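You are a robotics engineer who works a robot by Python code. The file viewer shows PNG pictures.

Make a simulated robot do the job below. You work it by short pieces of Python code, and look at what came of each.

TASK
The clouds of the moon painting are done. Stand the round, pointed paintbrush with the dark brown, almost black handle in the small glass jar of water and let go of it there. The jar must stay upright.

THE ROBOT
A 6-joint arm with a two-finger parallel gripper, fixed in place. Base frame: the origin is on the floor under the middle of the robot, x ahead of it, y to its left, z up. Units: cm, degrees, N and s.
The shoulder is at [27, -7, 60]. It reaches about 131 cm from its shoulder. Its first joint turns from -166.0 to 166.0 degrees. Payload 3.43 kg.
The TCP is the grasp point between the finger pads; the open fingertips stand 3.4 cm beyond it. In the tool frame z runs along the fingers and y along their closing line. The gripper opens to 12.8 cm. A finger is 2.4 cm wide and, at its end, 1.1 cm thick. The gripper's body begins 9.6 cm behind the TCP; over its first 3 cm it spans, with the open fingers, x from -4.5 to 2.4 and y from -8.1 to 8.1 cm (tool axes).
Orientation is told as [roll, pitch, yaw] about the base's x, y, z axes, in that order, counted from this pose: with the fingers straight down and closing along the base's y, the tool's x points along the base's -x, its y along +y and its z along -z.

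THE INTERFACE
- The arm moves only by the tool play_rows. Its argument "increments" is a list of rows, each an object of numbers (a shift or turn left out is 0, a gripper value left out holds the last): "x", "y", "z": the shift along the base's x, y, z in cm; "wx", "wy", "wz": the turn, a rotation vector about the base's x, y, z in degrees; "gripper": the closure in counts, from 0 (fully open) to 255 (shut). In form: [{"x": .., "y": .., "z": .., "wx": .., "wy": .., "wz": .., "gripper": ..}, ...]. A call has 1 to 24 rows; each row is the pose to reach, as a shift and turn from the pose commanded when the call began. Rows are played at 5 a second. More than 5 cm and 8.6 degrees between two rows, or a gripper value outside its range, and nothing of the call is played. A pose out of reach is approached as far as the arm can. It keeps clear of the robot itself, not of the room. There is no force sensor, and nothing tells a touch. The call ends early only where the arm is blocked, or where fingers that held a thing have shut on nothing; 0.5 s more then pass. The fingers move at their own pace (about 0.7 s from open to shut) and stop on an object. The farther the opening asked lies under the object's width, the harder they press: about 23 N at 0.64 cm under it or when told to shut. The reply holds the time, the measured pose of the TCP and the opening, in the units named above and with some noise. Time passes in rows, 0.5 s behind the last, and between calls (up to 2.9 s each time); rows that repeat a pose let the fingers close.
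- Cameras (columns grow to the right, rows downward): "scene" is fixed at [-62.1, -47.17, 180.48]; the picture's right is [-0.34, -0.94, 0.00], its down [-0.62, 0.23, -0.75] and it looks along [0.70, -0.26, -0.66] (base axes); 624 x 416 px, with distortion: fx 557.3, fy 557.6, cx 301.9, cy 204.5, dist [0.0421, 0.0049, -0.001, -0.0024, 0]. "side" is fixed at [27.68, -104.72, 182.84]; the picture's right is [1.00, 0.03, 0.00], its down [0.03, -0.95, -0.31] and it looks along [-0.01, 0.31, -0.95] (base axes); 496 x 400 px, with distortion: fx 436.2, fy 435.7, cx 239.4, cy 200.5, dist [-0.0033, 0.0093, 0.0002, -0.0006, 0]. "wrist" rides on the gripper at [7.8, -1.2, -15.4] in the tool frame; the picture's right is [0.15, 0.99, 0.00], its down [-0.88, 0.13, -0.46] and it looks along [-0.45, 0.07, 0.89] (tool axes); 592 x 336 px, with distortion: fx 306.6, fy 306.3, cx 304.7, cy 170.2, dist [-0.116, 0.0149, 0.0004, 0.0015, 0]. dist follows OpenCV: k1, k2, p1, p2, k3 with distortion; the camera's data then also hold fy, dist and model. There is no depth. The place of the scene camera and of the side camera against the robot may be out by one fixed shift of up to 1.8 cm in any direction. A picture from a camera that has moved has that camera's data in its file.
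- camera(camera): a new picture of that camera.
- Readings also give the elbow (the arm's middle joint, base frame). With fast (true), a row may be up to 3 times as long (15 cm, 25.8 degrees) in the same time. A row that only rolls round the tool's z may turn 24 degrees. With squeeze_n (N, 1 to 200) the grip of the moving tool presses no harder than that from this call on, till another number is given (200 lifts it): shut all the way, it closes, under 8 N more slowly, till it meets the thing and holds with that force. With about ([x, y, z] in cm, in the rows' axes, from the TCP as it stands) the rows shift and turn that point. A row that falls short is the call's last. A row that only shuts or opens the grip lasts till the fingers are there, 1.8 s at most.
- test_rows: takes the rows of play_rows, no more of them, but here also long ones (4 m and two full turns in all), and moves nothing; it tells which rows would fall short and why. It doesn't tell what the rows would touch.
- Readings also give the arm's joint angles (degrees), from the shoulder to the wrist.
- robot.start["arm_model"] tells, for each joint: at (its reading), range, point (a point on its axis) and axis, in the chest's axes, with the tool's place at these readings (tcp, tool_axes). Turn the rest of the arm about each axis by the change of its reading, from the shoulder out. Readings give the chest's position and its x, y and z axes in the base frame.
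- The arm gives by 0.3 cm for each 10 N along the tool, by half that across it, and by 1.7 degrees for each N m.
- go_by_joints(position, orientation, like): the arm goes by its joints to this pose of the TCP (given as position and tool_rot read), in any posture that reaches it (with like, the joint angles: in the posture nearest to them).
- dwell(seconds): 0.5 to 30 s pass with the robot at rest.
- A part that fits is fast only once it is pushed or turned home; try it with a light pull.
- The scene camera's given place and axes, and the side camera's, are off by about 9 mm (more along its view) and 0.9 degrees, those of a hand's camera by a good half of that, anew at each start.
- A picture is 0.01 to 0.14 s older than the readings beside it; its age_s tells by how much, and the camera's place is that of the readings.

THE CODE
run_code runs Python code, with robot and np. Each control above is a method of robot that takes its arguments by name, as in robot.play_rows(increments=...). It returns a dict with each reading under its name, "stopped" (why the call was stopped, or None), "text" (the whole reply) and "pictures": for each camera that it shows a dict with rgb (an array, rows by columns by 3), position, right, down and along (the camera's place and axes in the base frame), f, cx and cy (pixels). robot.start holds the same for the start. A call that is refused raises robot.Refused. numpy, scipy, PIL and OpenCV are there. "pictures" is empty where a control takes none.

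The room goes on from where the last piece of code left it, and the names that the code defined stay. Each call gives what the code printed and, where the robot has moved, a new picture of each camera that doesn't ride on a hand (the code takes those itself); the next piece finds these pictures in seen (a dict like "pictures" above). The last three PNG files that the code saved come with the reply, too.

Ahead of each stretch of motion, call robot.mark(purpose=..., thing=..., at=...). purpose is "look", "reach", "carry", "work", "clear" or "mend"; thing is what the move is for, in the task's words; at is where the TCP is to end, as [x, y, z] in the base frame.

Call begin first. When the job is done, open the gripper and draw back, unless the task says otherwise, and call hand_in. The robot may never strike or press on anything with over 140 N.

Request:
begin()

```text
The code runs in /workdir/runs/start0.
time_s: 0.0
position: [-15.84, -54.08, 105.85]
tool_rot: [0.0, 0.1, 0.0]
width: 12.78
joint angles: [132.6, 13.1, 0.0, 62.6, 0.0, 104.2, -132.6]
elbow: [15.25, -19.79, 114.63]
chest position: [26.88, -0.2, 59.86]
chest axes: [[1.0, 0.0002, -0.0006], [-0.0002, 1.0, 0.002], [0.0006, -0.002, 1.0]]
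at 0 s; pictures: scene, side
```

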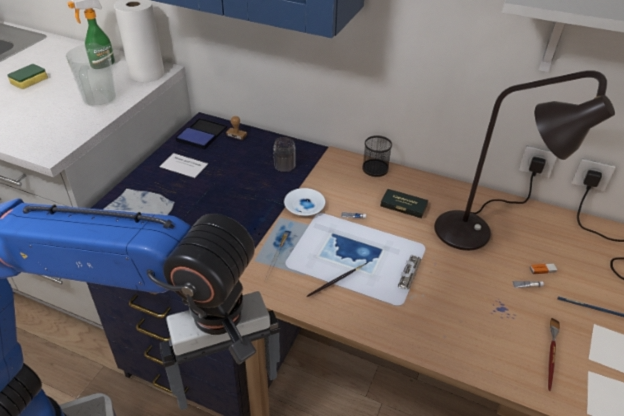

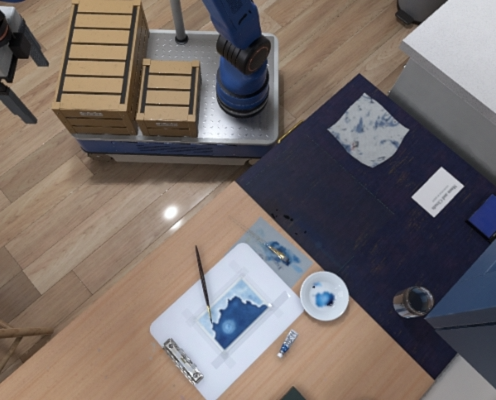

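```python
from PIL import Image
import cv2
s=robot.start
print({k:v for k,v in s.items() if k not in('pictures',)})
for k,p in s['pictures'].items():
    print(k,{a:b for a,b in p.items() if a!='rgb'})
    Image.fromarray(p['rgb']).resize((p['rgb'].shape[1]*3,p['rgb'].shape[0]*3),Image.LANCZOS).save(k+'.png')
r=robot.camera(camera='wrist')
p=r['pictures']['wrist'];print({a:b for a,b in p.items() if a!='rgb'})
Image.fromarray(p['rgb']).resize((p['rgb'].shape[1]*2,p['rgb'].shape[0]*2),Image.LANCZOS).save('w.png')
```

```text
{'stopped': None, 'text': 'time_s: 0.0\nposition: [-15.84, -54.08, 105.85]\ntool_rot: [0.0, 0.1, 0.0]\nwidth: 12.78\njoint angles: [132.6, 13.1, 0.0, 62.6, 0.0, 104.2, -132.6]\nelbow: [15.25, -19.79, 114.63]\nchest position: [26.88, -0.2, 59.86]\nchest axes: [[1.0, 0.0002, -0.0006], [-0.0002, 1.0, 0.002], [0.0006, -0.002, 1.0]]', 'time_s': 0.0, 'position': [-15.84, -54.08, 105.85], 'tool_rot': [0.0, 0.1, 0.0], 'width': 12.78, 'joint angles': [132.6, 13.1, 0.0, 62.6, 0.0, 104.2, -132.6], 'elbow': [15.25, -19.79, 114.63], 'chest position': [26.88, -0.2, 59.86], 'chest axes': [[1.0, 0.0002, -0.0006], [-0.0002, 1.0, 0.002], [0.0006, -0.002, 1.0]], 'arm_model': {'at': [132.58, 13.08, 0.0, 62.61, 0.03, 104.25, -132.57], 'range': [[-164.0, 164.0], [-84.0, 118.0], [0.0, 0.0], [2.0, 147.0], [-164.0, 164.0], [-115.0, 115.0], [-172.0, 172.0]], 'point': [[-0.03, -6.91, -16.35], [-0.04, -6.88, 0.15], [-2.68, -9.71, 16.88], [-11.79, -19.53, 54.91], [-21.28, -29.83, 63.13], [-43.02, -53.47, 71.36], [-43.02, -53.49, 64.36]], 'axis': [[0.0006, -0.002, -1.0], [0.7363, -0.6766, 0.0018], [0.0, 0.0, 0.0], [0.7363, -0.6766, 0.0018], [-0.6558, -0.713, 0.2482], [0.7364, -0.6765, 0.0024], [0.0003, -0.0032, -1.0]], 'slides': [False, False, False, False, False, False, False], 'tcp':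 [-43.02, -53.55, 46.26], 'tool_axes': [[-1.0, 0.0, -0.0003], [0.0, 1.0, -0.0032], [0.0003, -0.0032, -1.0]]}}
scene {'position': array([-62.1 , -47.17, 180.48]), 'right': array([-0.341 , -0.9401,  0.    ]), 'down': array([-0.6228,  0.2259, -0.749 ]), 'along': array([ 0.7041, -0.2554, -0.6625]), 'f': 557.3, 'cx': 301.9, 'cy': 204.5, 'fy': 557.6, 'dist': array([ 0.0421,  0.0049, -0.001 , -0.0024,  0.    ]), 'model': 'radial', 'age_s': 0.089}
wrist {'position': array([-23.52, -55.2 , 121.27]), 'right': array([-0.1462,  0.9893,  0.0015]), 'down': array([0.8813, 0.1296, 0.4544]), 'along': array([ 0.4493,  0.0677, -0.8908]), 'f': 306.6, 'cx': 304.7, 'cy': 170.2, 'fy': 306.3, 'dist': array([-0.116 ,  0.0149,  0.0004,  0.0015,  0.    ]), 'model': 'radial', 'age_s': 0.046}
side {'position': array([  27.68, -104.72,  182.84]), 'right': array([0.9994, 0.0345, 0.    ]), 'down': array([ 0.0327, -0.9486, -0.3147]), 'along': array([-0.0108,  0.3145, -0.9492]), 'f': 436.2, 'cx': 239.4, 'cy': 200.5, 'fy': 435.7, 'dist': array([-0.0033,  0.0093,  0.0002, -0.0006,  0.    ]), 'model': 'radial', 'age_s': 0.088}
{'position': array([-23.52, -55.2 , 121.27]), 'right': array([-0.1462,  0.9893,  0.0015]), 'down': array([0.8813, 0.1296, 0.4544]), 'along': array([ 0.4493,  0.0677, -0.8908]), 'f': 306.6, 'cx': 304.7, 'cy': 170.2, 'fy': 306.3, 'dist': array([-0.116 ,  0.0149,  0.0004,  0.0015,  0.    ]), 'model': 'radial', 'age_s': 0.046}
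at 0 s; pictures: wrist.png, side.png, w.png
```

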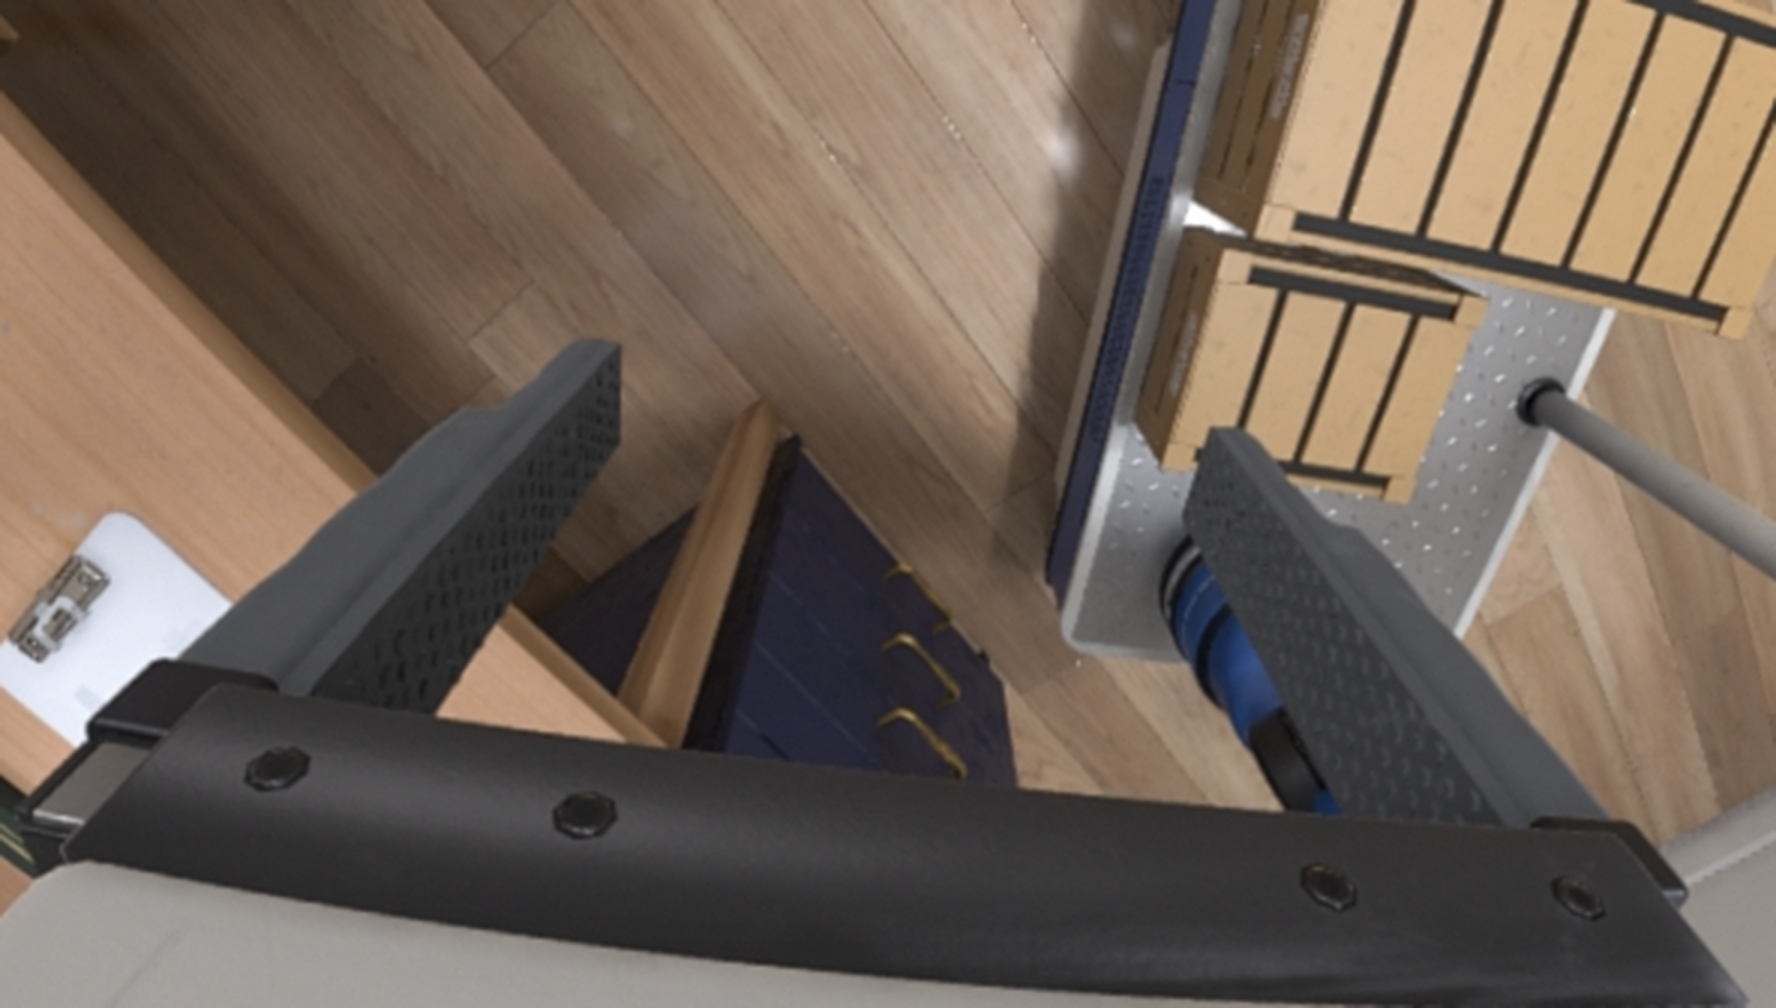

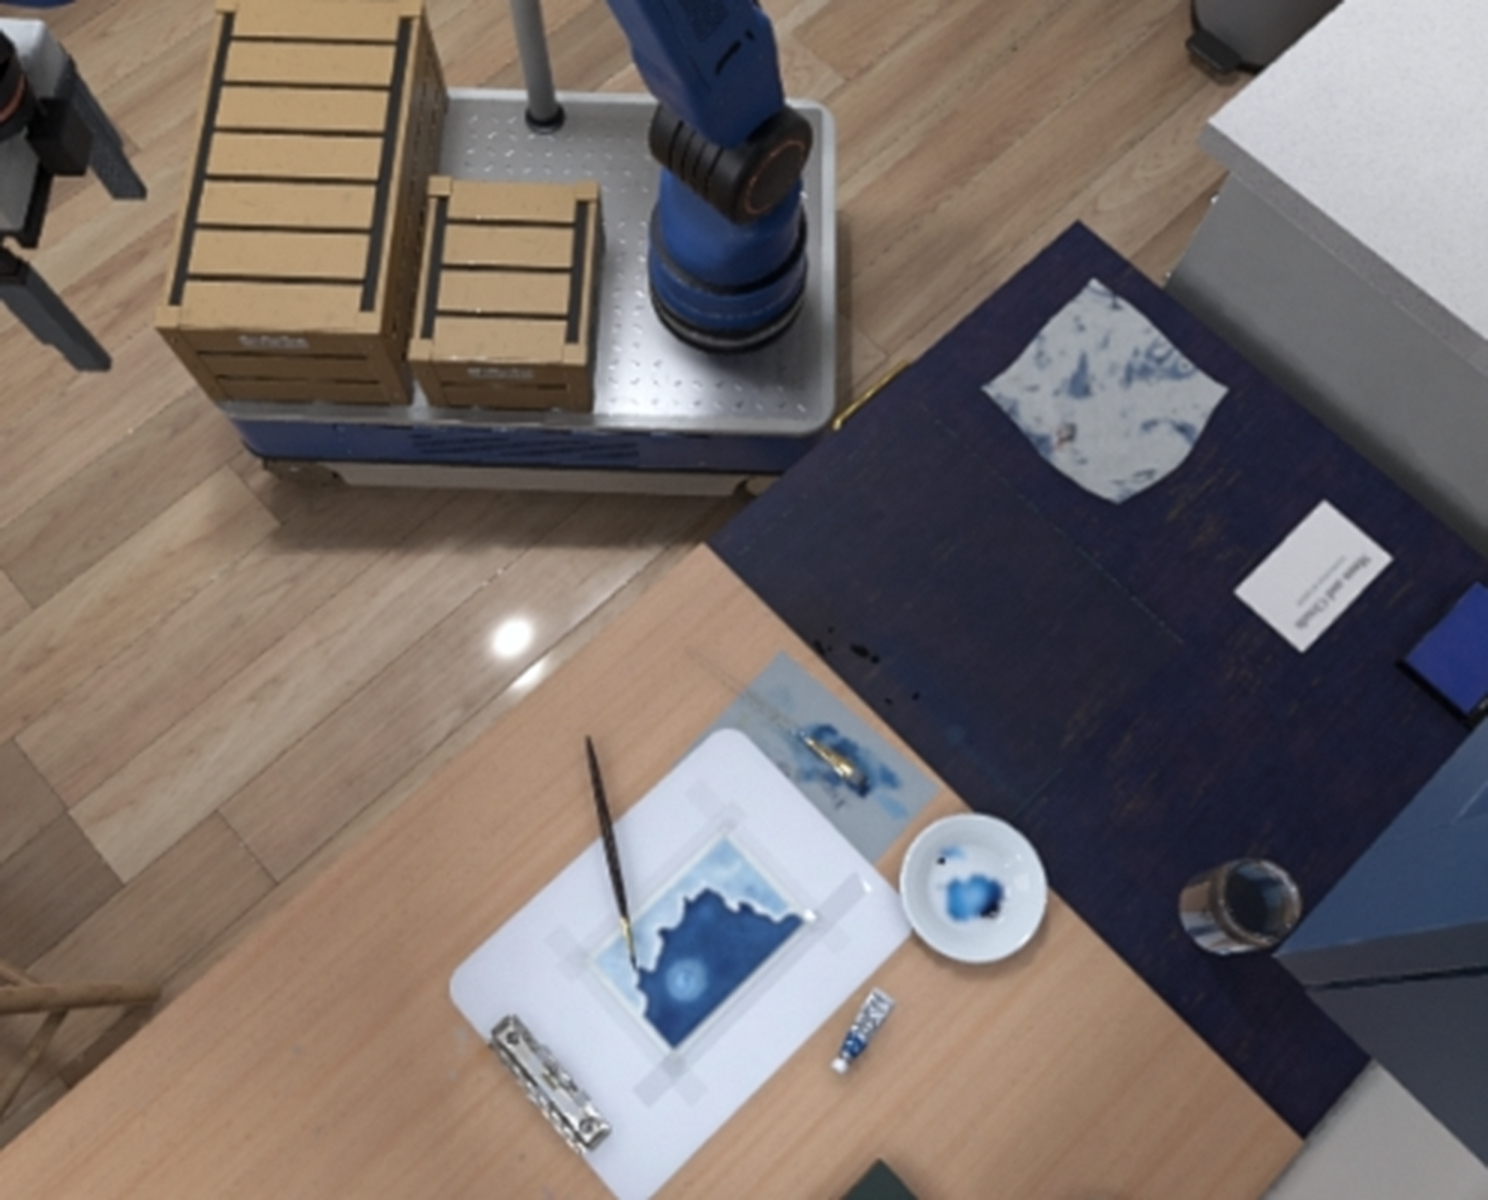

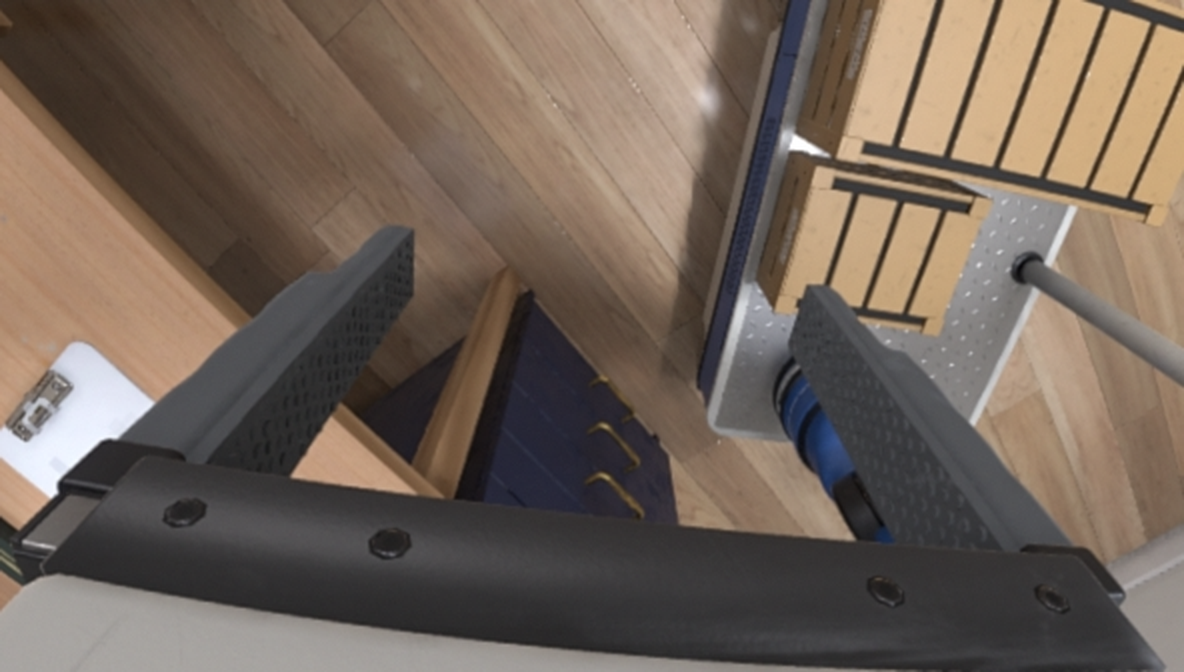

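View /workdir/runs/start0/scene.png

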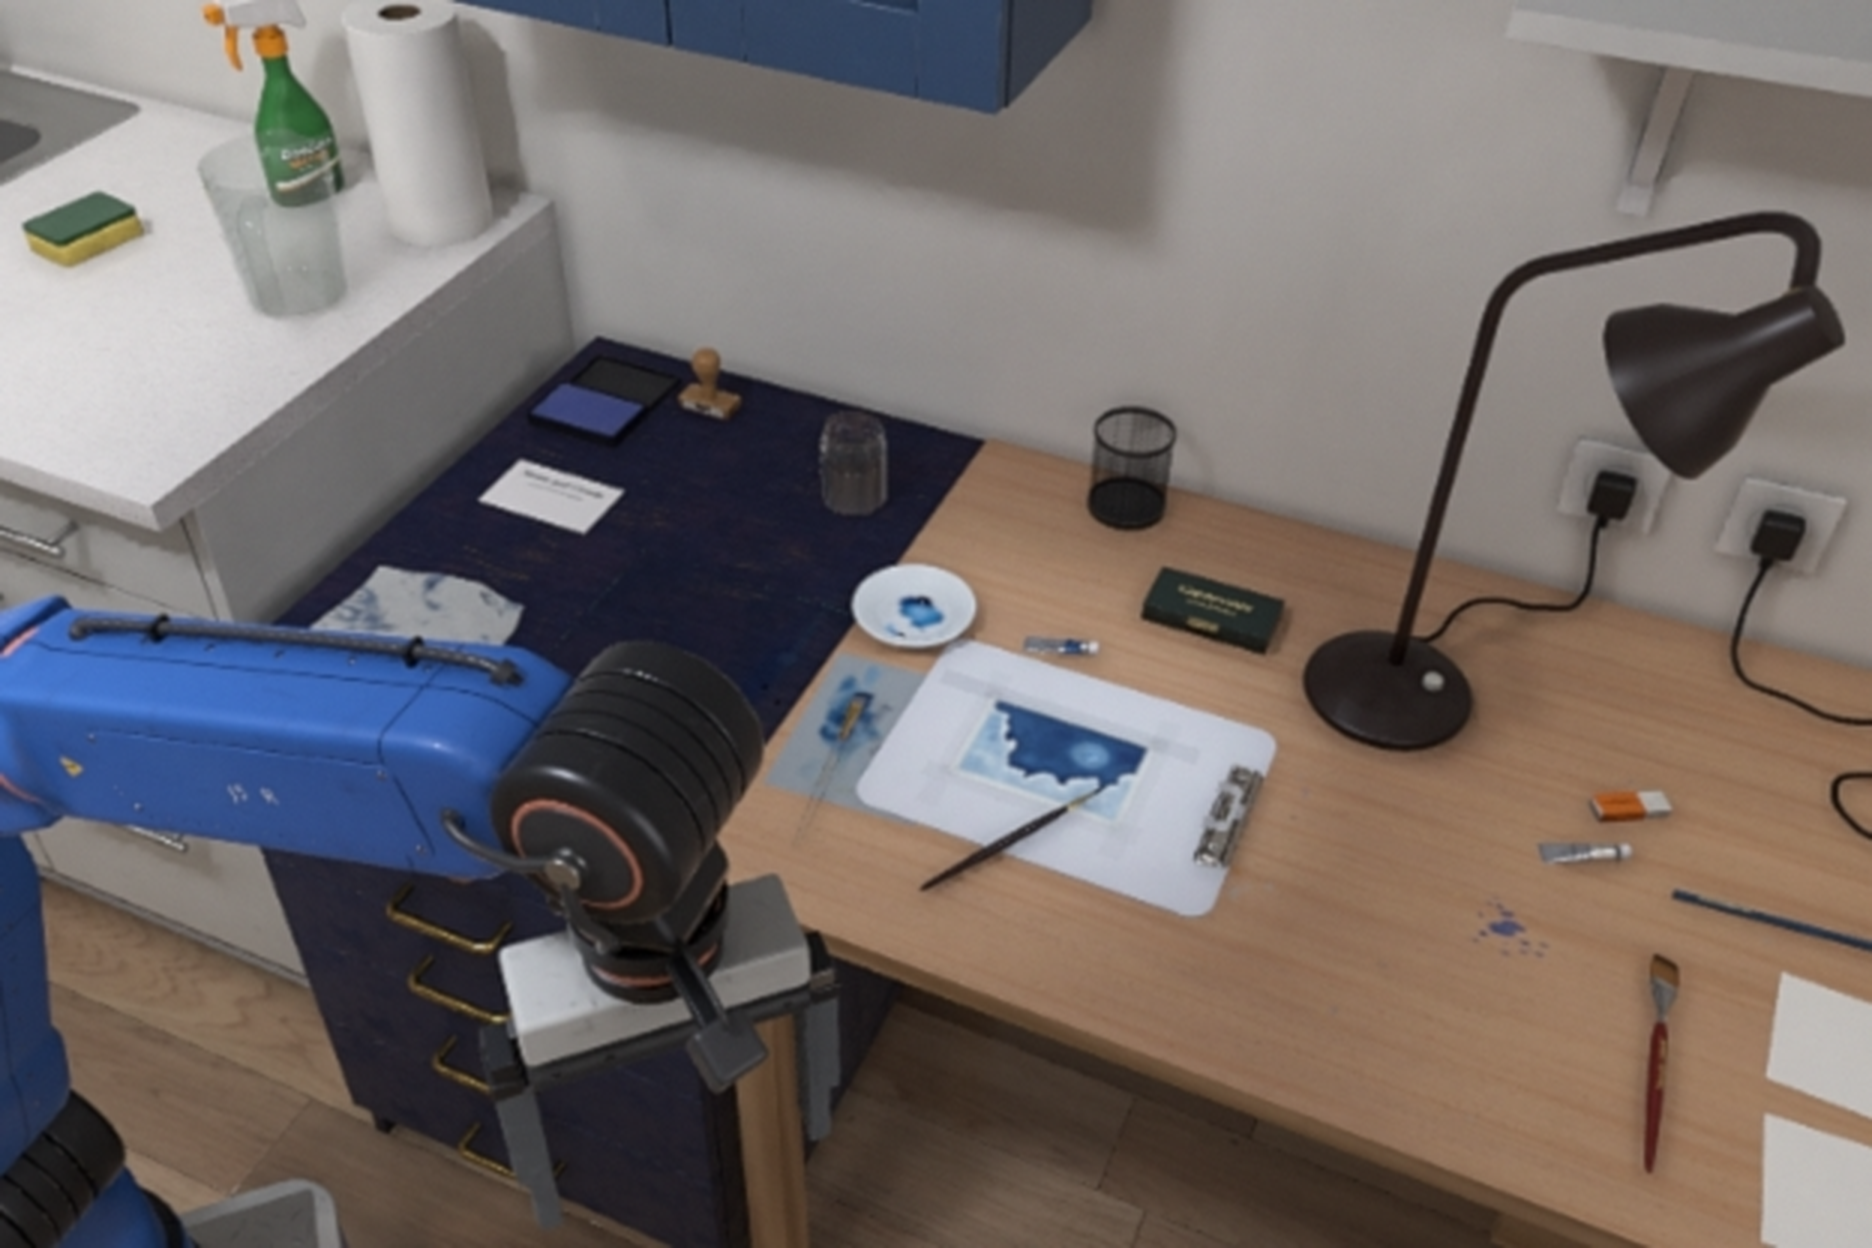

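```python
from scipy.spatial.transform import Rotation as Rot
P0=s['pictures']
def KD(p): return np.array([[p['f'],0,p['cx']],[0,p['fy'],p['cy']],[0,0,1.]]),np.array(p['dist'],float)
def Rc(p): return np.array([p['right'],p['down'],p['along']],float)
def ray(p,uv):
    K,D=KD(p)
    n=cv2.undistortPointsIter(np.array([[uv]],float),K,D,None,None,(3,100,1e-9))[0,0]
    d=Rc(p).T@np.array([n[0],n[1],1]);return np.array(p['position'],float),d/np.linalg.norm(d)
def proj(p,X):
    K,D=KD(p);X=np.atleast_2d(np.array(X,float))
    c=(X-p['position'])@Rc(p).T
    return cv2.projectPoints(c,np.zeros(3),np.zeros(3),K,D)[0][:,0]
def onz(p,uv,z):
    o,d=ray(p,uv);return o+d*(z-o[2])/d[2]
def tri(*obs):
    A=np.zeros((3,3));b=np.zeros(3);rs=[ray(p,uv) for p,uv in obs]
    for o,d in rs:
        M=np.eye(3)-np.outer(d,d);A+=M;b+=M@o
    X=np.linalg.solve(A,b)
    return X,[float(np.linalg.norm(np.cross(X-o,d))) for o,d in rs]
def crop(p,box,sc,name,grid=10):
    from PIL import ImageDraw
    rgb=p['rgb'] if isinstance(p,dict) else p
    im=Image.fromarray(rgb).crop(box).resize(((box[2]-box[0])*sc,(box[3]-box[1])*sc),Image.BICUBIC)
    d=ImageDraw.Draw(im)
    if grid:
        for u in range((box[0]//grid+1)*grid,box[2],grid):
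            x=(u-box[0]+.5)*sc;d.line([(x,0),(x,8)],fill='yellow');d.text((x+2,8),str(u),fill='yellow')
        for v in range((box[1]//grid+1)*grid,box[3],grid):
            y=(v-box[1]+.5)*sc;d.line([(0,y),(8,y)],fill='yellow');d.text((10,y-4),str(v),fill='yellow')
    im.save(name);return im
def avg(cam,n=8):
    ps=[robot.camera(camera=cam)['pictures'][cam] for i in range(n)]
    p=dict(ps[-1]);p['rgb']=np.mean([q['rgb'].astype(float) for q in ps],0).round().astype(np.uint8);return p
SC=avg('scene');SD=avg('side')
crop(SC,(290,225,400,305),12,'a.png')
crop(SD,(170,235,270,345),10,'b.png')
a=crop(SC,(260,125,310,180),14,'c.png');b=crop(SD,(385,275,440,330),14,'c.png')
im=Image.new('RGB',(a.width+b.width,a.height));im.paste(a,(0,0));im.paste(b,(a.width,0));im.save('c.png')
```

```text
at 0 s; pictures: a.png, b.png, c.png
```

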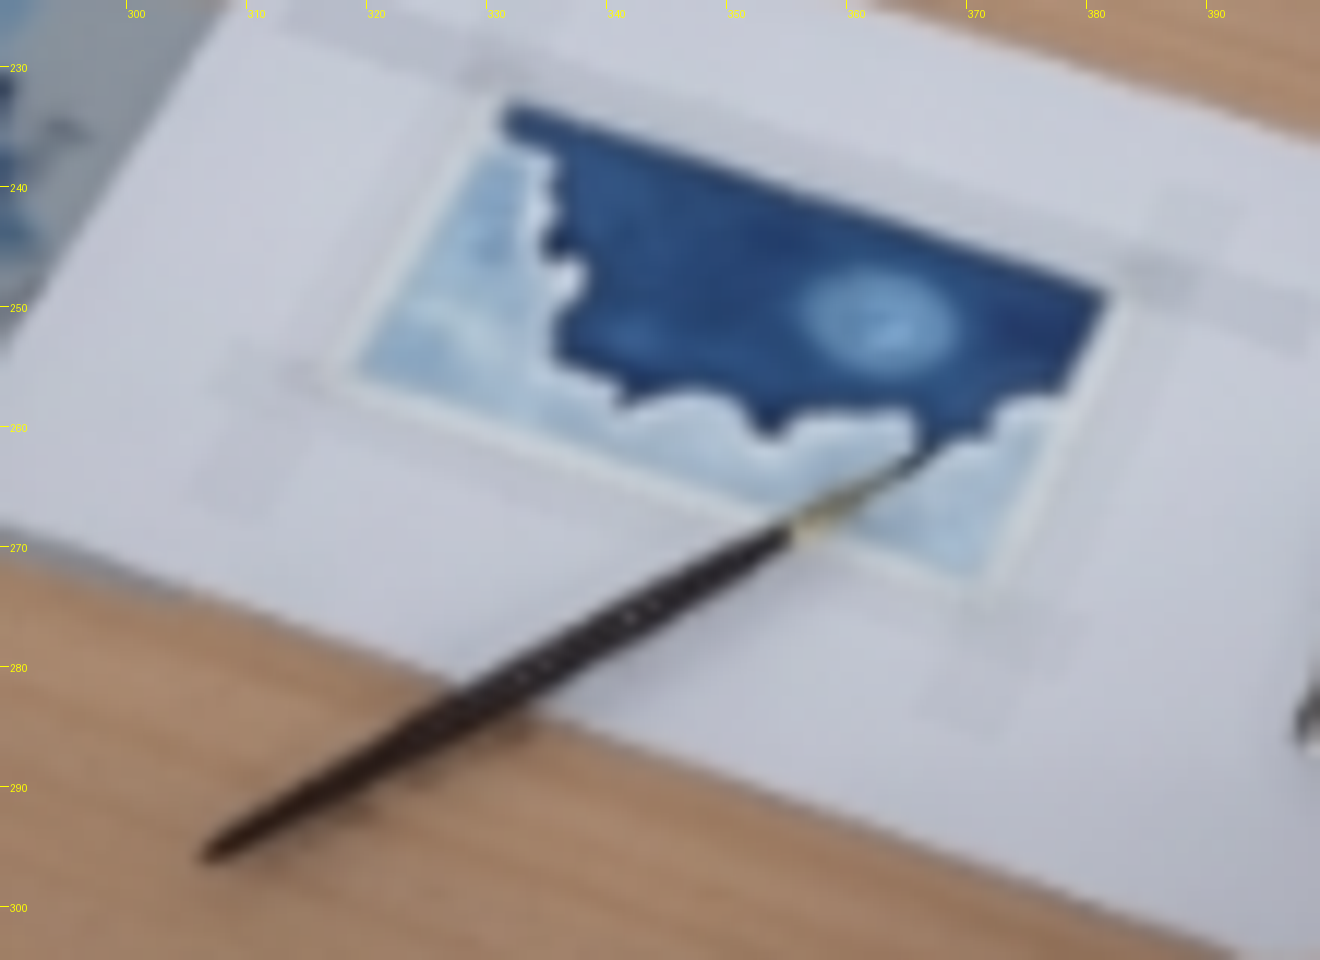

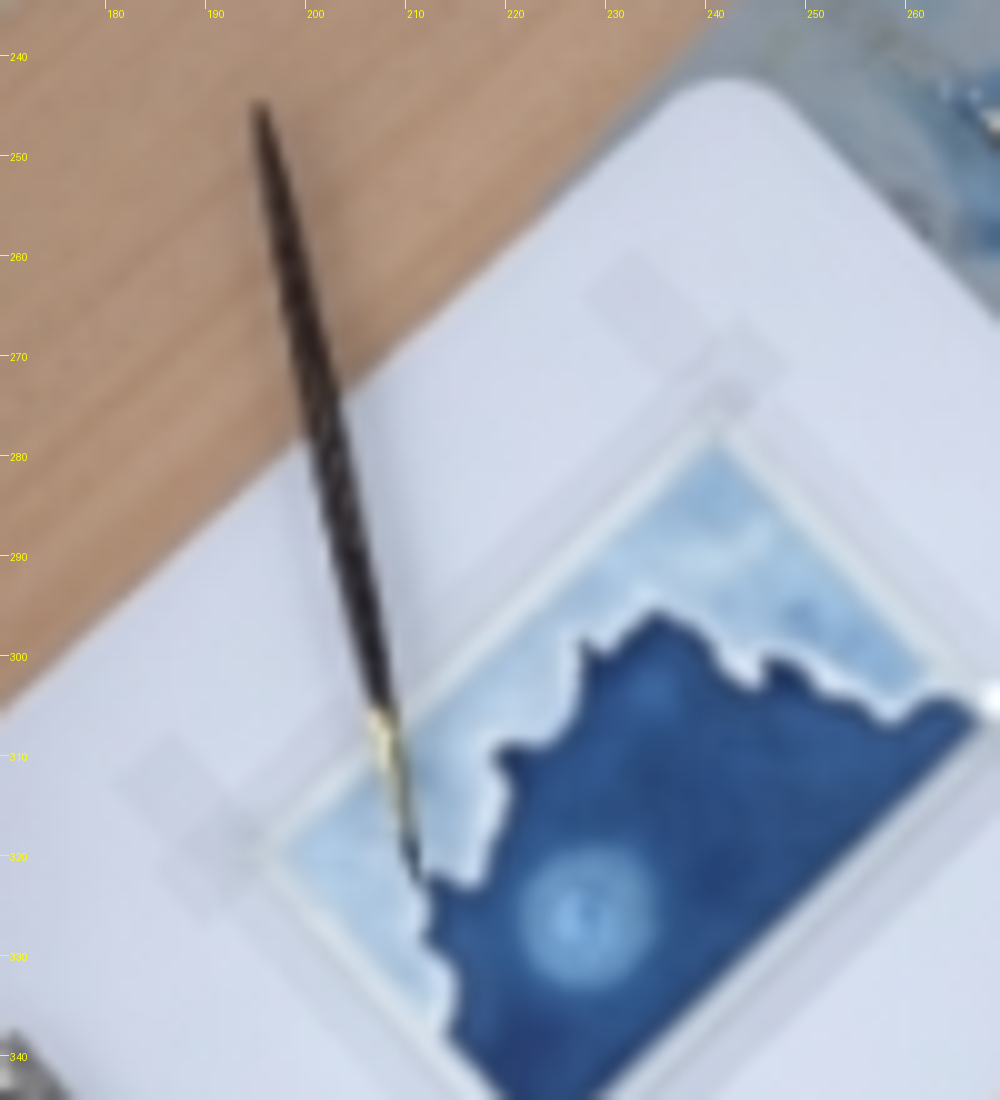

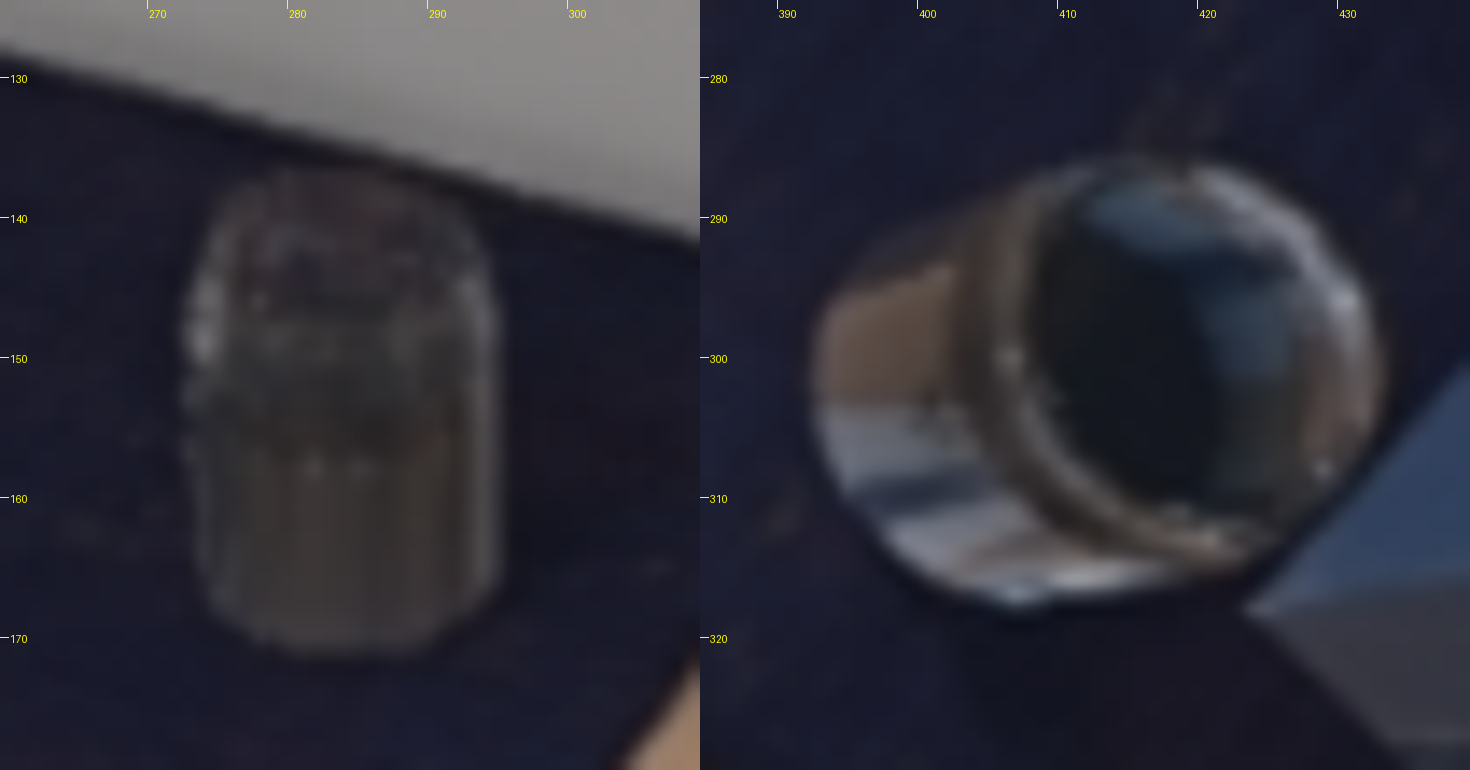

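```python
def s3(u,v): return (u/3-.5,v/3-.5)
pairs={
'butt':((306.2,296),(195.3,244.5)),
'ferrule':((355.3,269),(207.5,305.3)),
'tip':((367,262),(211.7,323.5)),
'paintTL':((331.8,232.7),(267.7,306.3)),
'paintBL':((318.5,255.8),(241,278.3)),
'paintBR':((371,273.3),(197,319.7)),
'paintTR':((382,248.7),s3(671,1049)),
'moon':((362.8,251.3),(228.3,326.2)),
'dish':(s3(914,604),s3(974,888)),
'tubecap':(s3(1094,648),s3(840,1066)),
'card1':(s3(479,500),s3(1324,500)),
'card2':(s3(585,533),s3(1235,592)),
'card3':(s3(625,489),s3(1303,651)),
'card4':(s3(520,459),s3(1393,558)),
'deskback':(s3(985,439),s3(1305,1140)),
'jartop':((283.7,142.5),(419.3,299.7)),
'jarbot':((284.5,164.3),(406.5,304)),
'cupb':(s3(998,112),s3(1272,956)),
'counter':(s3(153,508),s3(1208,121)),
}
for k,(a,b) in pairs.items():
    X,e=tri((SC,a),(SD,b));print(k,X.round(2),np.round(e,2))
```

```text
butt [ 16.84 -79.18  75.31] [2.19 2.19]
ferrule [ 20.85 -93.95  75.3 ] [2.28 2.28]
tip [ 22.15 -97.99  75.09] [2.44 2.44]
paintTL [ 35.4  -93.58  74.63] [2.33 2.33]
paintBL [ 28.68 -87.07  74.59] [2.3 2.3]
paintBR [ 18.54 -97.32  74.91] [2.34 2.34]
paintTR [  25.15 -103.69   75.11] [2.42 2.42]
moon [ 26.09 -98.54  74.95] [2.36 2.36]
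dish [ 49.01 -90.6   75.58] [2.37 2.37]
tubecap [  38.29 -104.54   75.17] [2.37 2.37]
card1 [ 82.68 -54.24  72.52] [2.16 2.16]
card2 [ 73.64 -63.52  72.56] [2.17 2.17]
card3 [ 79.   -68.95  72.95] [2.2 2.2]
card4 [ 88.41 -59.62  72.46] [2.28 2.28]
deskback [  74.95 -108.63   72.96] [2.57 2.57]
jartop [ 69.64 -91.49  81.67] [2.39 2.39]
jarbot [ 69.76 -91.66  73.27] [2.44 2.44]
cupb [ 53.78 -98.81 121.31] [1.85 1.85]
counter [ 68.19 -26.49  89.29] [1.8 1.8]
at 0 s; pictures: none, as the robot has not moved
```

```python
W0=avg('wrist')
r0=robot.camera(camera='wrist');print(r0['text'])
def side_by(ims,name):
    im=Image.new('RGB',(sum(i.width for i in ims),max(i.height for i in ims)));x=0
    for i in ims: im.paste(i,(x,0));x+=i.width
    im.save(name)
def gam(p,g=0.6): return (255*(p['rgb']/255.)**g).astype(np.uint8)
side_by([crop(gam(W0),(175,100,225,165),14,'t.png'),crop(gam(W0),(380,130,430,195),14,'t.png')],'a.png')
side_by([crop(gam(SC),(155,365,205,416),14,'t.png'),crop(gam(SC),(250,340,300,391),14,'t.png')],'b.png')
crop(gam(SD),(0,40,70,135),12,'c.png')
import os;os.remove('t.png')
def Rtool(rpy): return Rot.from_euler('xyz',rpy,degrees=True).as_matrix()@np.diag([-1,1,-1.])
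R0=Rtool(s['tool_rot']);T0=np.array(s['position'])
for sy in(-1,1):
  for sx in(1,-1):
    for dy in (0,1.1):
      X=T0+R0@np.array([sx*1.2,sy*(6.39+dy),3.4])
      print(sx,sy,dy,proj(W0,X).round(1),proj(SC,X).round(1),proj(SD,X).round(1))
```

```text
taken
1 -1 0 [[208.2 115.2]] [[283.3 381. ]] [[ 31.7 113.4]]
1 -1 1.1 [[191.3 113. ]] [[290.  378.8]] [[ 30.7 118.1]]
-1 -1 0 [[207.8 149.2]] [[278.5 368.1]] [[ 43.2 113.7]]
-1 -1 1.1 [[191.8 147.2]] [[285.1 366. ]] [[ 42.2 118.4]]
1 1 0 [[401.7 142.1]] [[201.8 407.8]] [[42.5 61.3]]
1 1 1.1 [[417.2 144.5]] [[194.4 410.3]] [[43.4 57. ]]
-1 1 0 [[392.  173.7]] [[198.4 393.9]] [[53.5 61.6]]
-1 1 1.1 [[406.9 175.7]] [[191.2 396.2]] [[54.4 57.4]]
at 0 s; pictures: a.png, b.png, c.png
```

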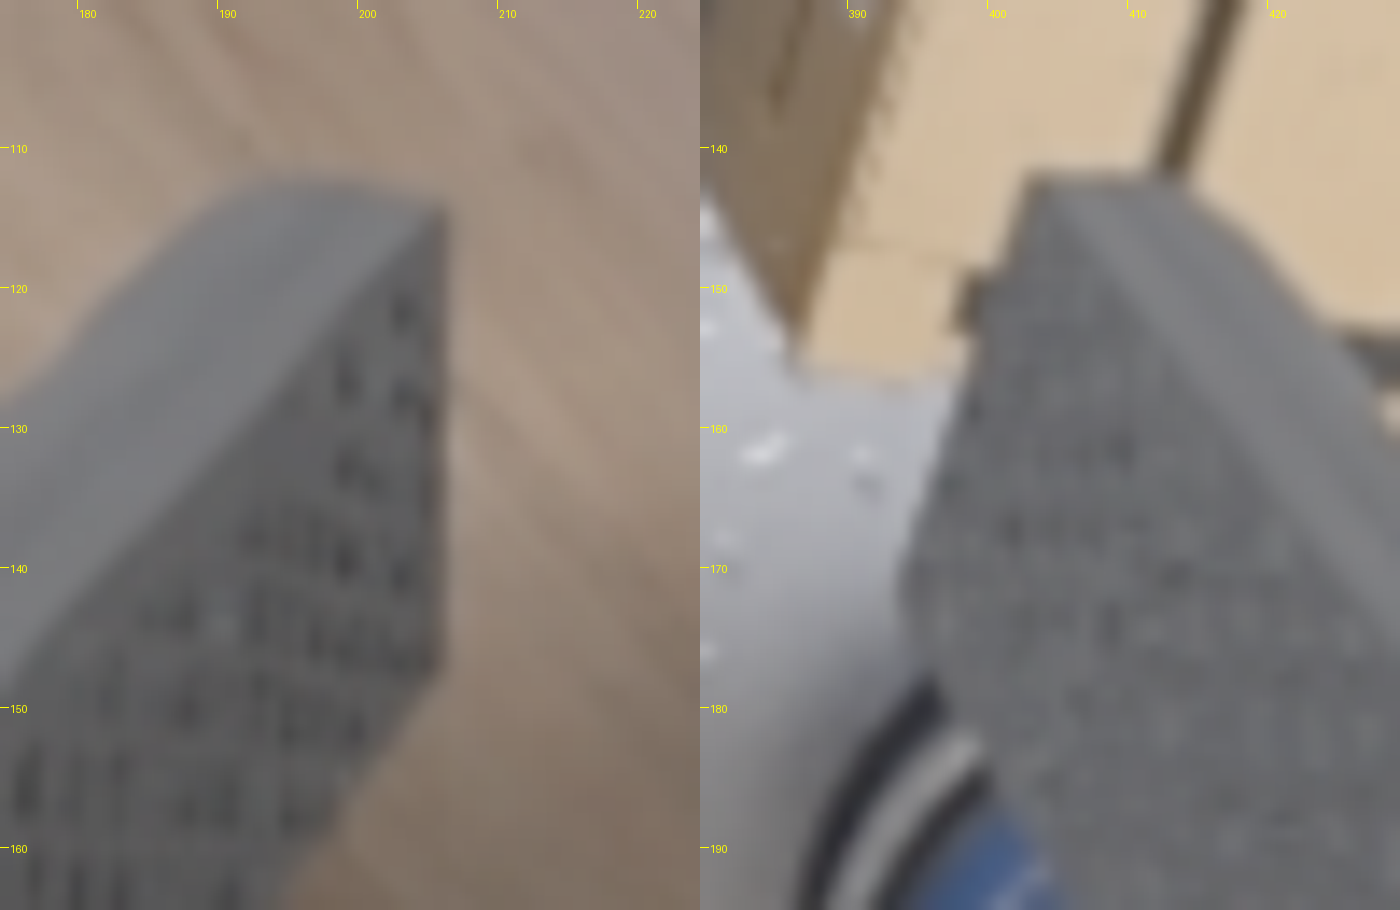

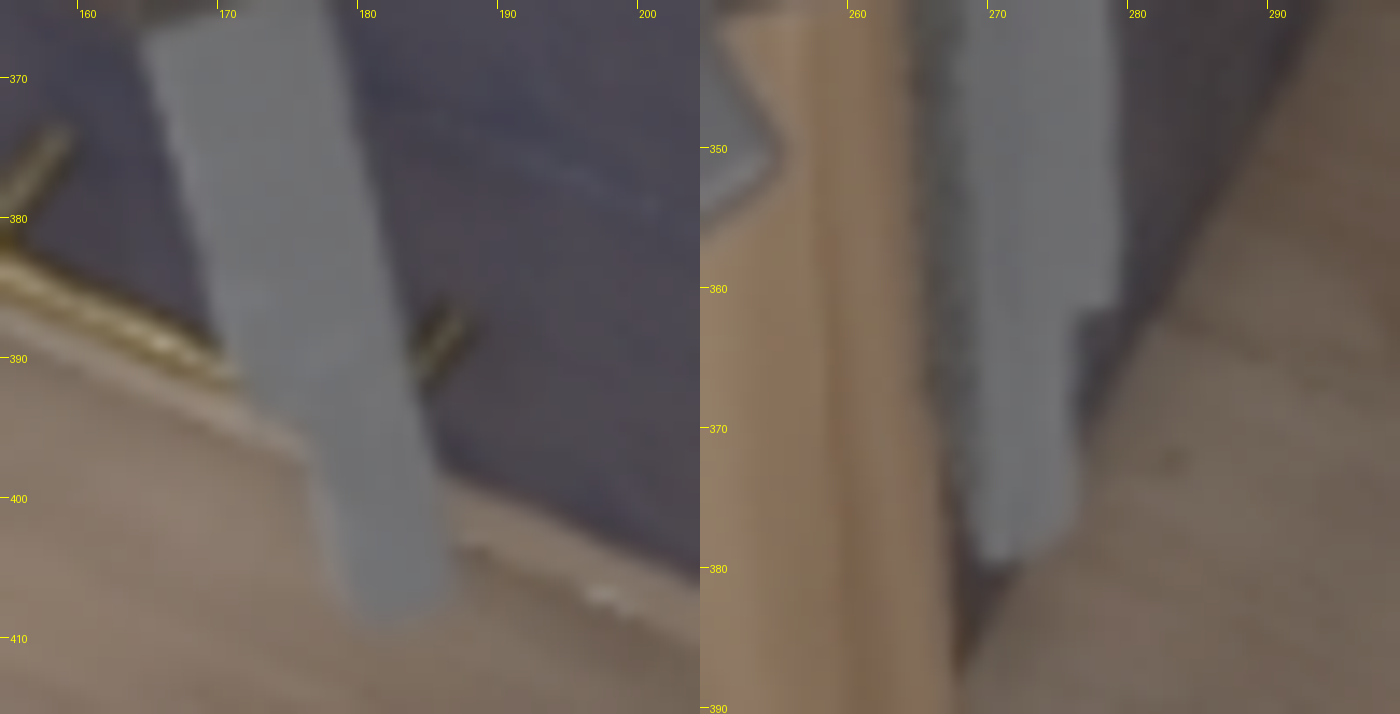

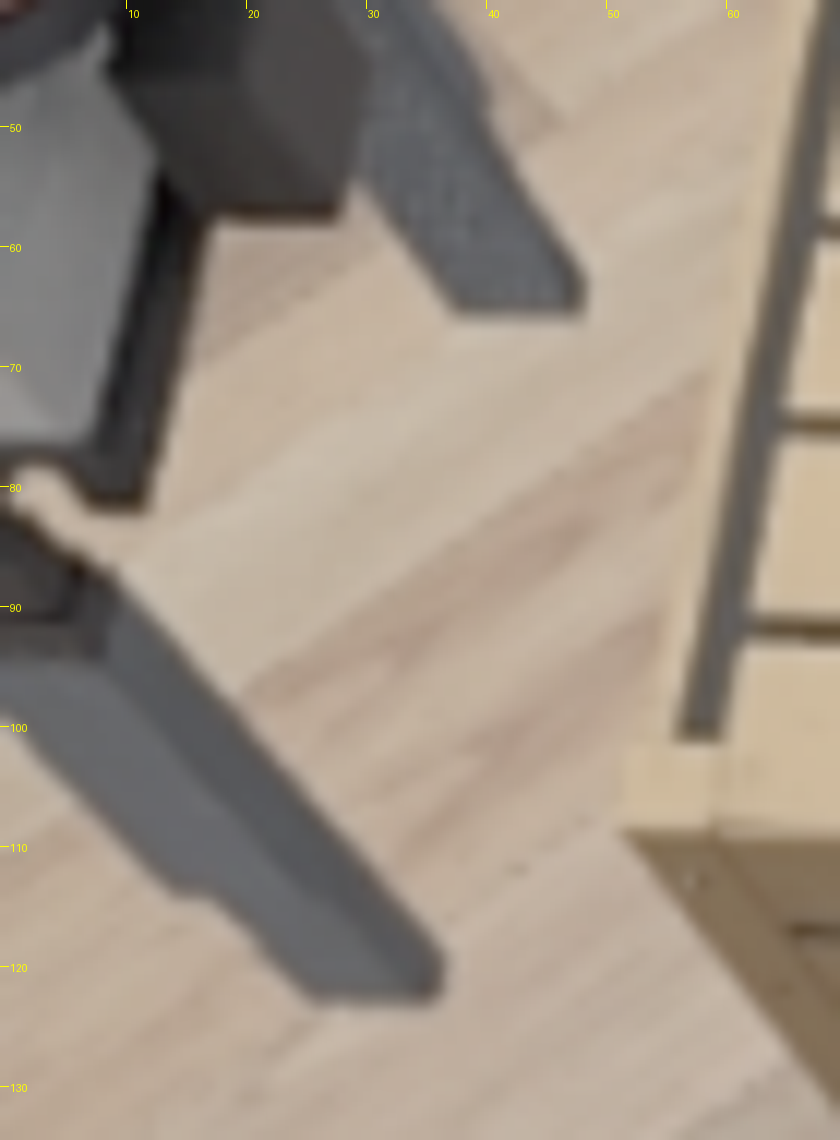

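```python
from scipy.optimize import least_squares
# wrist mount (nominal, from the start picture)
Mpos=R0.T@(W0['position']-T0);MR=Rc(W0)@R0
print(Mpos,MR)
def orth(R):
    u,_,v=np.linalg.svd(R);return u@v
MR=orth(MR)
def corr(p,x):
    q=dict(p);R=orth(Rc(p));q['position']=np.array(p['position'])+R.T@x[:3]
    R2=Rot.from_rotvec(x[3:6],degrees=True).as_matrix()@R
    q['right'],q['down'],q['along']=R2;return q
def toolof(p):
    R=orth(Rc(p)).T@MR;return np.array(p['position'])-R@Mpos,R
CAM={'SC':SC,'SD':SD,'W0':W0}
OBS={k:[('SC',a),('SD',b)] for k,(a,b) in pairs.items() if k not in('tip','jarbot')}
KN=[] # (cam, wrist-view giving the tool pose, tool point, uv, sigma)
w=6.39
for tp,uv in [((1.2,-w,3.4),(206.6,114.1)),((-1.2,-w,3.4),(206.2,148.0)),((1.2,w,3.4),(403,141.8)),((-1.2,w,3.4),(393.3,173))]: KN.append(('W0','W0',tp,uv,.3))
KN+=[('SC','W0',(1.2,-w,3.4),(269.4,380.2),.7),('SC','W0',(1.2,w,3.4),(187.4,407.6),.7),
 ('SD','W0',(1.2,w,3.4),(37.3,65.8),.7),('SD','W0',(-1.2,w,3.4),(48.2,65.9),.7),('SD','W0',(-1.2,-w,3.4),(36.9,119),.7)]
FLAT={} # name -> plane id
def BA(verbose=True):
    global CC,PT,XW
    names=list(OBS);ws=[c for c in CAM if c[0]=='W'];pl=sorted(set(FLAT.values()))
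    X0=np.array([tri(*[(CAM[c],uv) for c,uv in OBS[n]])[0] for n in names])
    n0=18+6*len(ws);n1=n0+len(pl)
    def cams(x):
        C={'SC':corr(SC,x[:6]),'SD':corr(SD,x[6:12])}
        for i,c in enumerate(ws): C[c]=corr(CAM[c],x[12:18]+x[18+6*i:24+6*i])
        return C
    def f(x):
        C=cams(x);X=x[n1:].reshape(-1,3)
        r=[x[:12]/np.array([1.2,1.2,1.4,.7,.7,.7]*2),x[12:18]/np.array([.3,.3,.4,.4,.4,.4]),x[18:n0]/np.array([.03,.03,.03,.06,.06,.06]*len(ws))]
        for c,wv,tp,uv,sg in KN:
            T,R=toolof(CAM[wv]);cam=C[c] if c[0]!='W' else corr(CAM[c],x[12:18])
            r.append((proj(cam,T+R@np.array(tp))[0]-uv)/sg)
        for n,Xn in zip(names,X):
            for c,uv in OBS[n]: r.append((proj(C[c],Xn)[0]-uv)/.6)
            if n in FLAT: r.append([(Xn[2]-x[n0+pl.index(FLAT[n])])/.04])
        return np.concatenate(r)
    o=least_squares(f,np.r_[np.zeros(n0),[74.]*len(pl),X0.ravel()],loss='soft_l1',f_scale=2)
    CC=cams(o.x);PT=dict(zip(names,o.x[n1:].reshape(-1,3)));XW=o.x[12:18]
    sd=np.sqrt(np.diag(np.linalg.inv(o.jac.T@o.jac)))
    print('cost',o.cost);print(o.x[:18].reshape(3,6).round(2));print(pl,o.x[n0:n1],sd[n0:n1])
    if verbose:
        for i,n in enumerate(names): print(n,PT[n].round(2),sd[n1+3*i:n1+3*i+3].round(2),[(c,(proj(CC[c],PT[n])[0]-uv).round(1).tolist()) for c,uv in OBS[n]])
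BA()
am=s['arm_model'];CH=np.array(s['chest position']);CA=np.array(s['chest axes']).T
def fk(q):
    R=np.eye(3);t=np.zeros(3);pts=[]
    for i in range(7):
        p=np.array(am['point'][i]);a=np.array(am['axis'][i]);pts.append(CH+CA@(R@p+t))
        if a@a<.1: continue
        Ri=Rot.from_rotvec(a/np.linalg.norm(a)*np.radians(q[i]-am['at'][i])).as_matrix()
        t=R@(p-Ri@p)+t;R=R@Ri
    return CH+CA@(R@np.array(am['tcp'])+t),CA@R@np.array(am['tool_axes']).T,np.array(pts)
def ik(T,R,q0):
    def f(q):
        a,b,_=fk(q);return np.r_[a-T,30*Rot.from_matrix(b@R.T).as_rotvec(),q[2]]
    o=least_squares(f,q0);return o.x,o.cost
print(fk(s['joint angles']))
```

```text
[  7.70690127  -1.12       -15.40657239] [[ 0.1462024   0.9893     -0.00124483]
 [-0.88050558  0.1296     -0.45593747]
 [-0.45085405  0.0677      0.89001447]]
cost 6.7461672734219045
[[ 1.04  0.06 -0.2  -0.01 -0.71  0.07]
 [ 0.43 -0.61  0.94 -0.43 -0.23  0.11]
 [ 0.02 -0.04  0.3   0.2   0.03  0.08]]
[] [] []
butt [ 16.72 -79.71  75.89] [0.39 0.38 0.43] [('SC', [-0.1, -0.0]), ('SD', [-0.1, 0.1])]
ferrule [ 20.61 -94.36  75.84] [0.46 0.46 0.5 ] [('SC', [-0.2, -0.0]), ('SD', [-0.1, 0.1])]
paintTL [ 34.97 -94.03  75.46] [0.54 0.51 0.58] [('SC', [-0.1, -0.0]), ('SD', [-0.0, 0.0])]
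paintBL [ 28.38 -87.57  75.34] [0.48 0.46 0.52] [('SC', [0.0, 0.0]), ('SD', [0.0, -0.0])]
paintBR [ 18.31 -97.7   75.37] [0.47 0.47 0.5 ] [('SC', [-0.0, -0.0]), ('SD', [-0.0, 0.0])]
paintTR [  24.83 -104.05   75.6 ] [0.52 0.52 0.56] [('SC', [0.1, 0.0]), ('SD', [0.1, -0.1])]
moon [ 25.77 -98.93  75.53] [0.51 0.5  0.54] [('SC', [-0.0, -0.0]), ('SD', [-0.0, 0.0])]
dish [ 48.31 -91.13  76.74] [0.6  0.56 0.65] [('SC', [0.2, 0.0]), ('SD', [0.1, -0.1])]
tubecap [  37.79 -104.89   75.92] [0.59 0.57 0.64] [('SC', [-0.2, -0.0]), ('SD', [-0.1, 0.1])]
card1 [ 80.96 -55.6   74.64] [0.8  0.72 0.85] [('SC', [-0.0, -0.0]), ('SD', [-0.0, 0.0])]
card2 [ 72.23 -64.62  74.48] [0.73 0.66 0.79] [('SC', [-0.1, -0.1]), ('SD', [-0.1, 0.1])]
card3 [ 77.36 -69.97  75.01] [0.78 0.69 0.84] [('SC', [-0.1, -0.1]), ('SD', [-0.1, 0.1])]
card4 [ 86.41 -60.92  74.72] [0.86 0.75 0.91] [('SC', [0.2, 0.1]), ('SD', [0.1, -0.2])]
deskback [  73.52 -108.93   74.54] [0.86 0.74 0.97] [('SC', [0.3, 0.1]), ('SD', [0.1, -0.2])]
jartop [ 68.25 -92.06  83.32] [0.73 0.65 0.78] [('SC', [0.4, 0.2]), ('SD', [0.2, -0.3])]
cupb [ 52.61 -99.17 122.47] [0.65 0.57 0.61] [('SC', [-0.3, -0.1]), ('SD', [-0.1, 0.1])]
counter [ 67.14 -28.27  90.81] [0.65 0.62 0.66] [('SC', [-0.1, -0.1]), ('SD', [-0.1, 0.1])]
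(array([-16.1539616 , -53.85658963, 106.02463443]), array([[-9.99999558e-01, -2.47865564e-04, -1.14588475e-03],
       [-2.44134367e-04,  1.00000617e+00, -1.37041586e-03],
       [ 1.14661843e-03, -1.37025413e-03, -1.00000575e+00]]), array([[ 26.841572  ,  -7.077306  ,  43.496198  ],
       [ 26.84146495,  -7.08030797,  59.996264  ],
       [ 24.20711848,  -9.9476762 ,  76.72082983],
       [ 15.10946632, -19.8521554 , 114.73196368],
       [  5.62188816, -30.16823674, 122.93461163],
       [-16.11767108, -53.82251145, 131.12476725],
       [-16.1277916 , -53.82970377, 124.12473443]]))
at 0 s; pictures: none, as the robot has not moved
```

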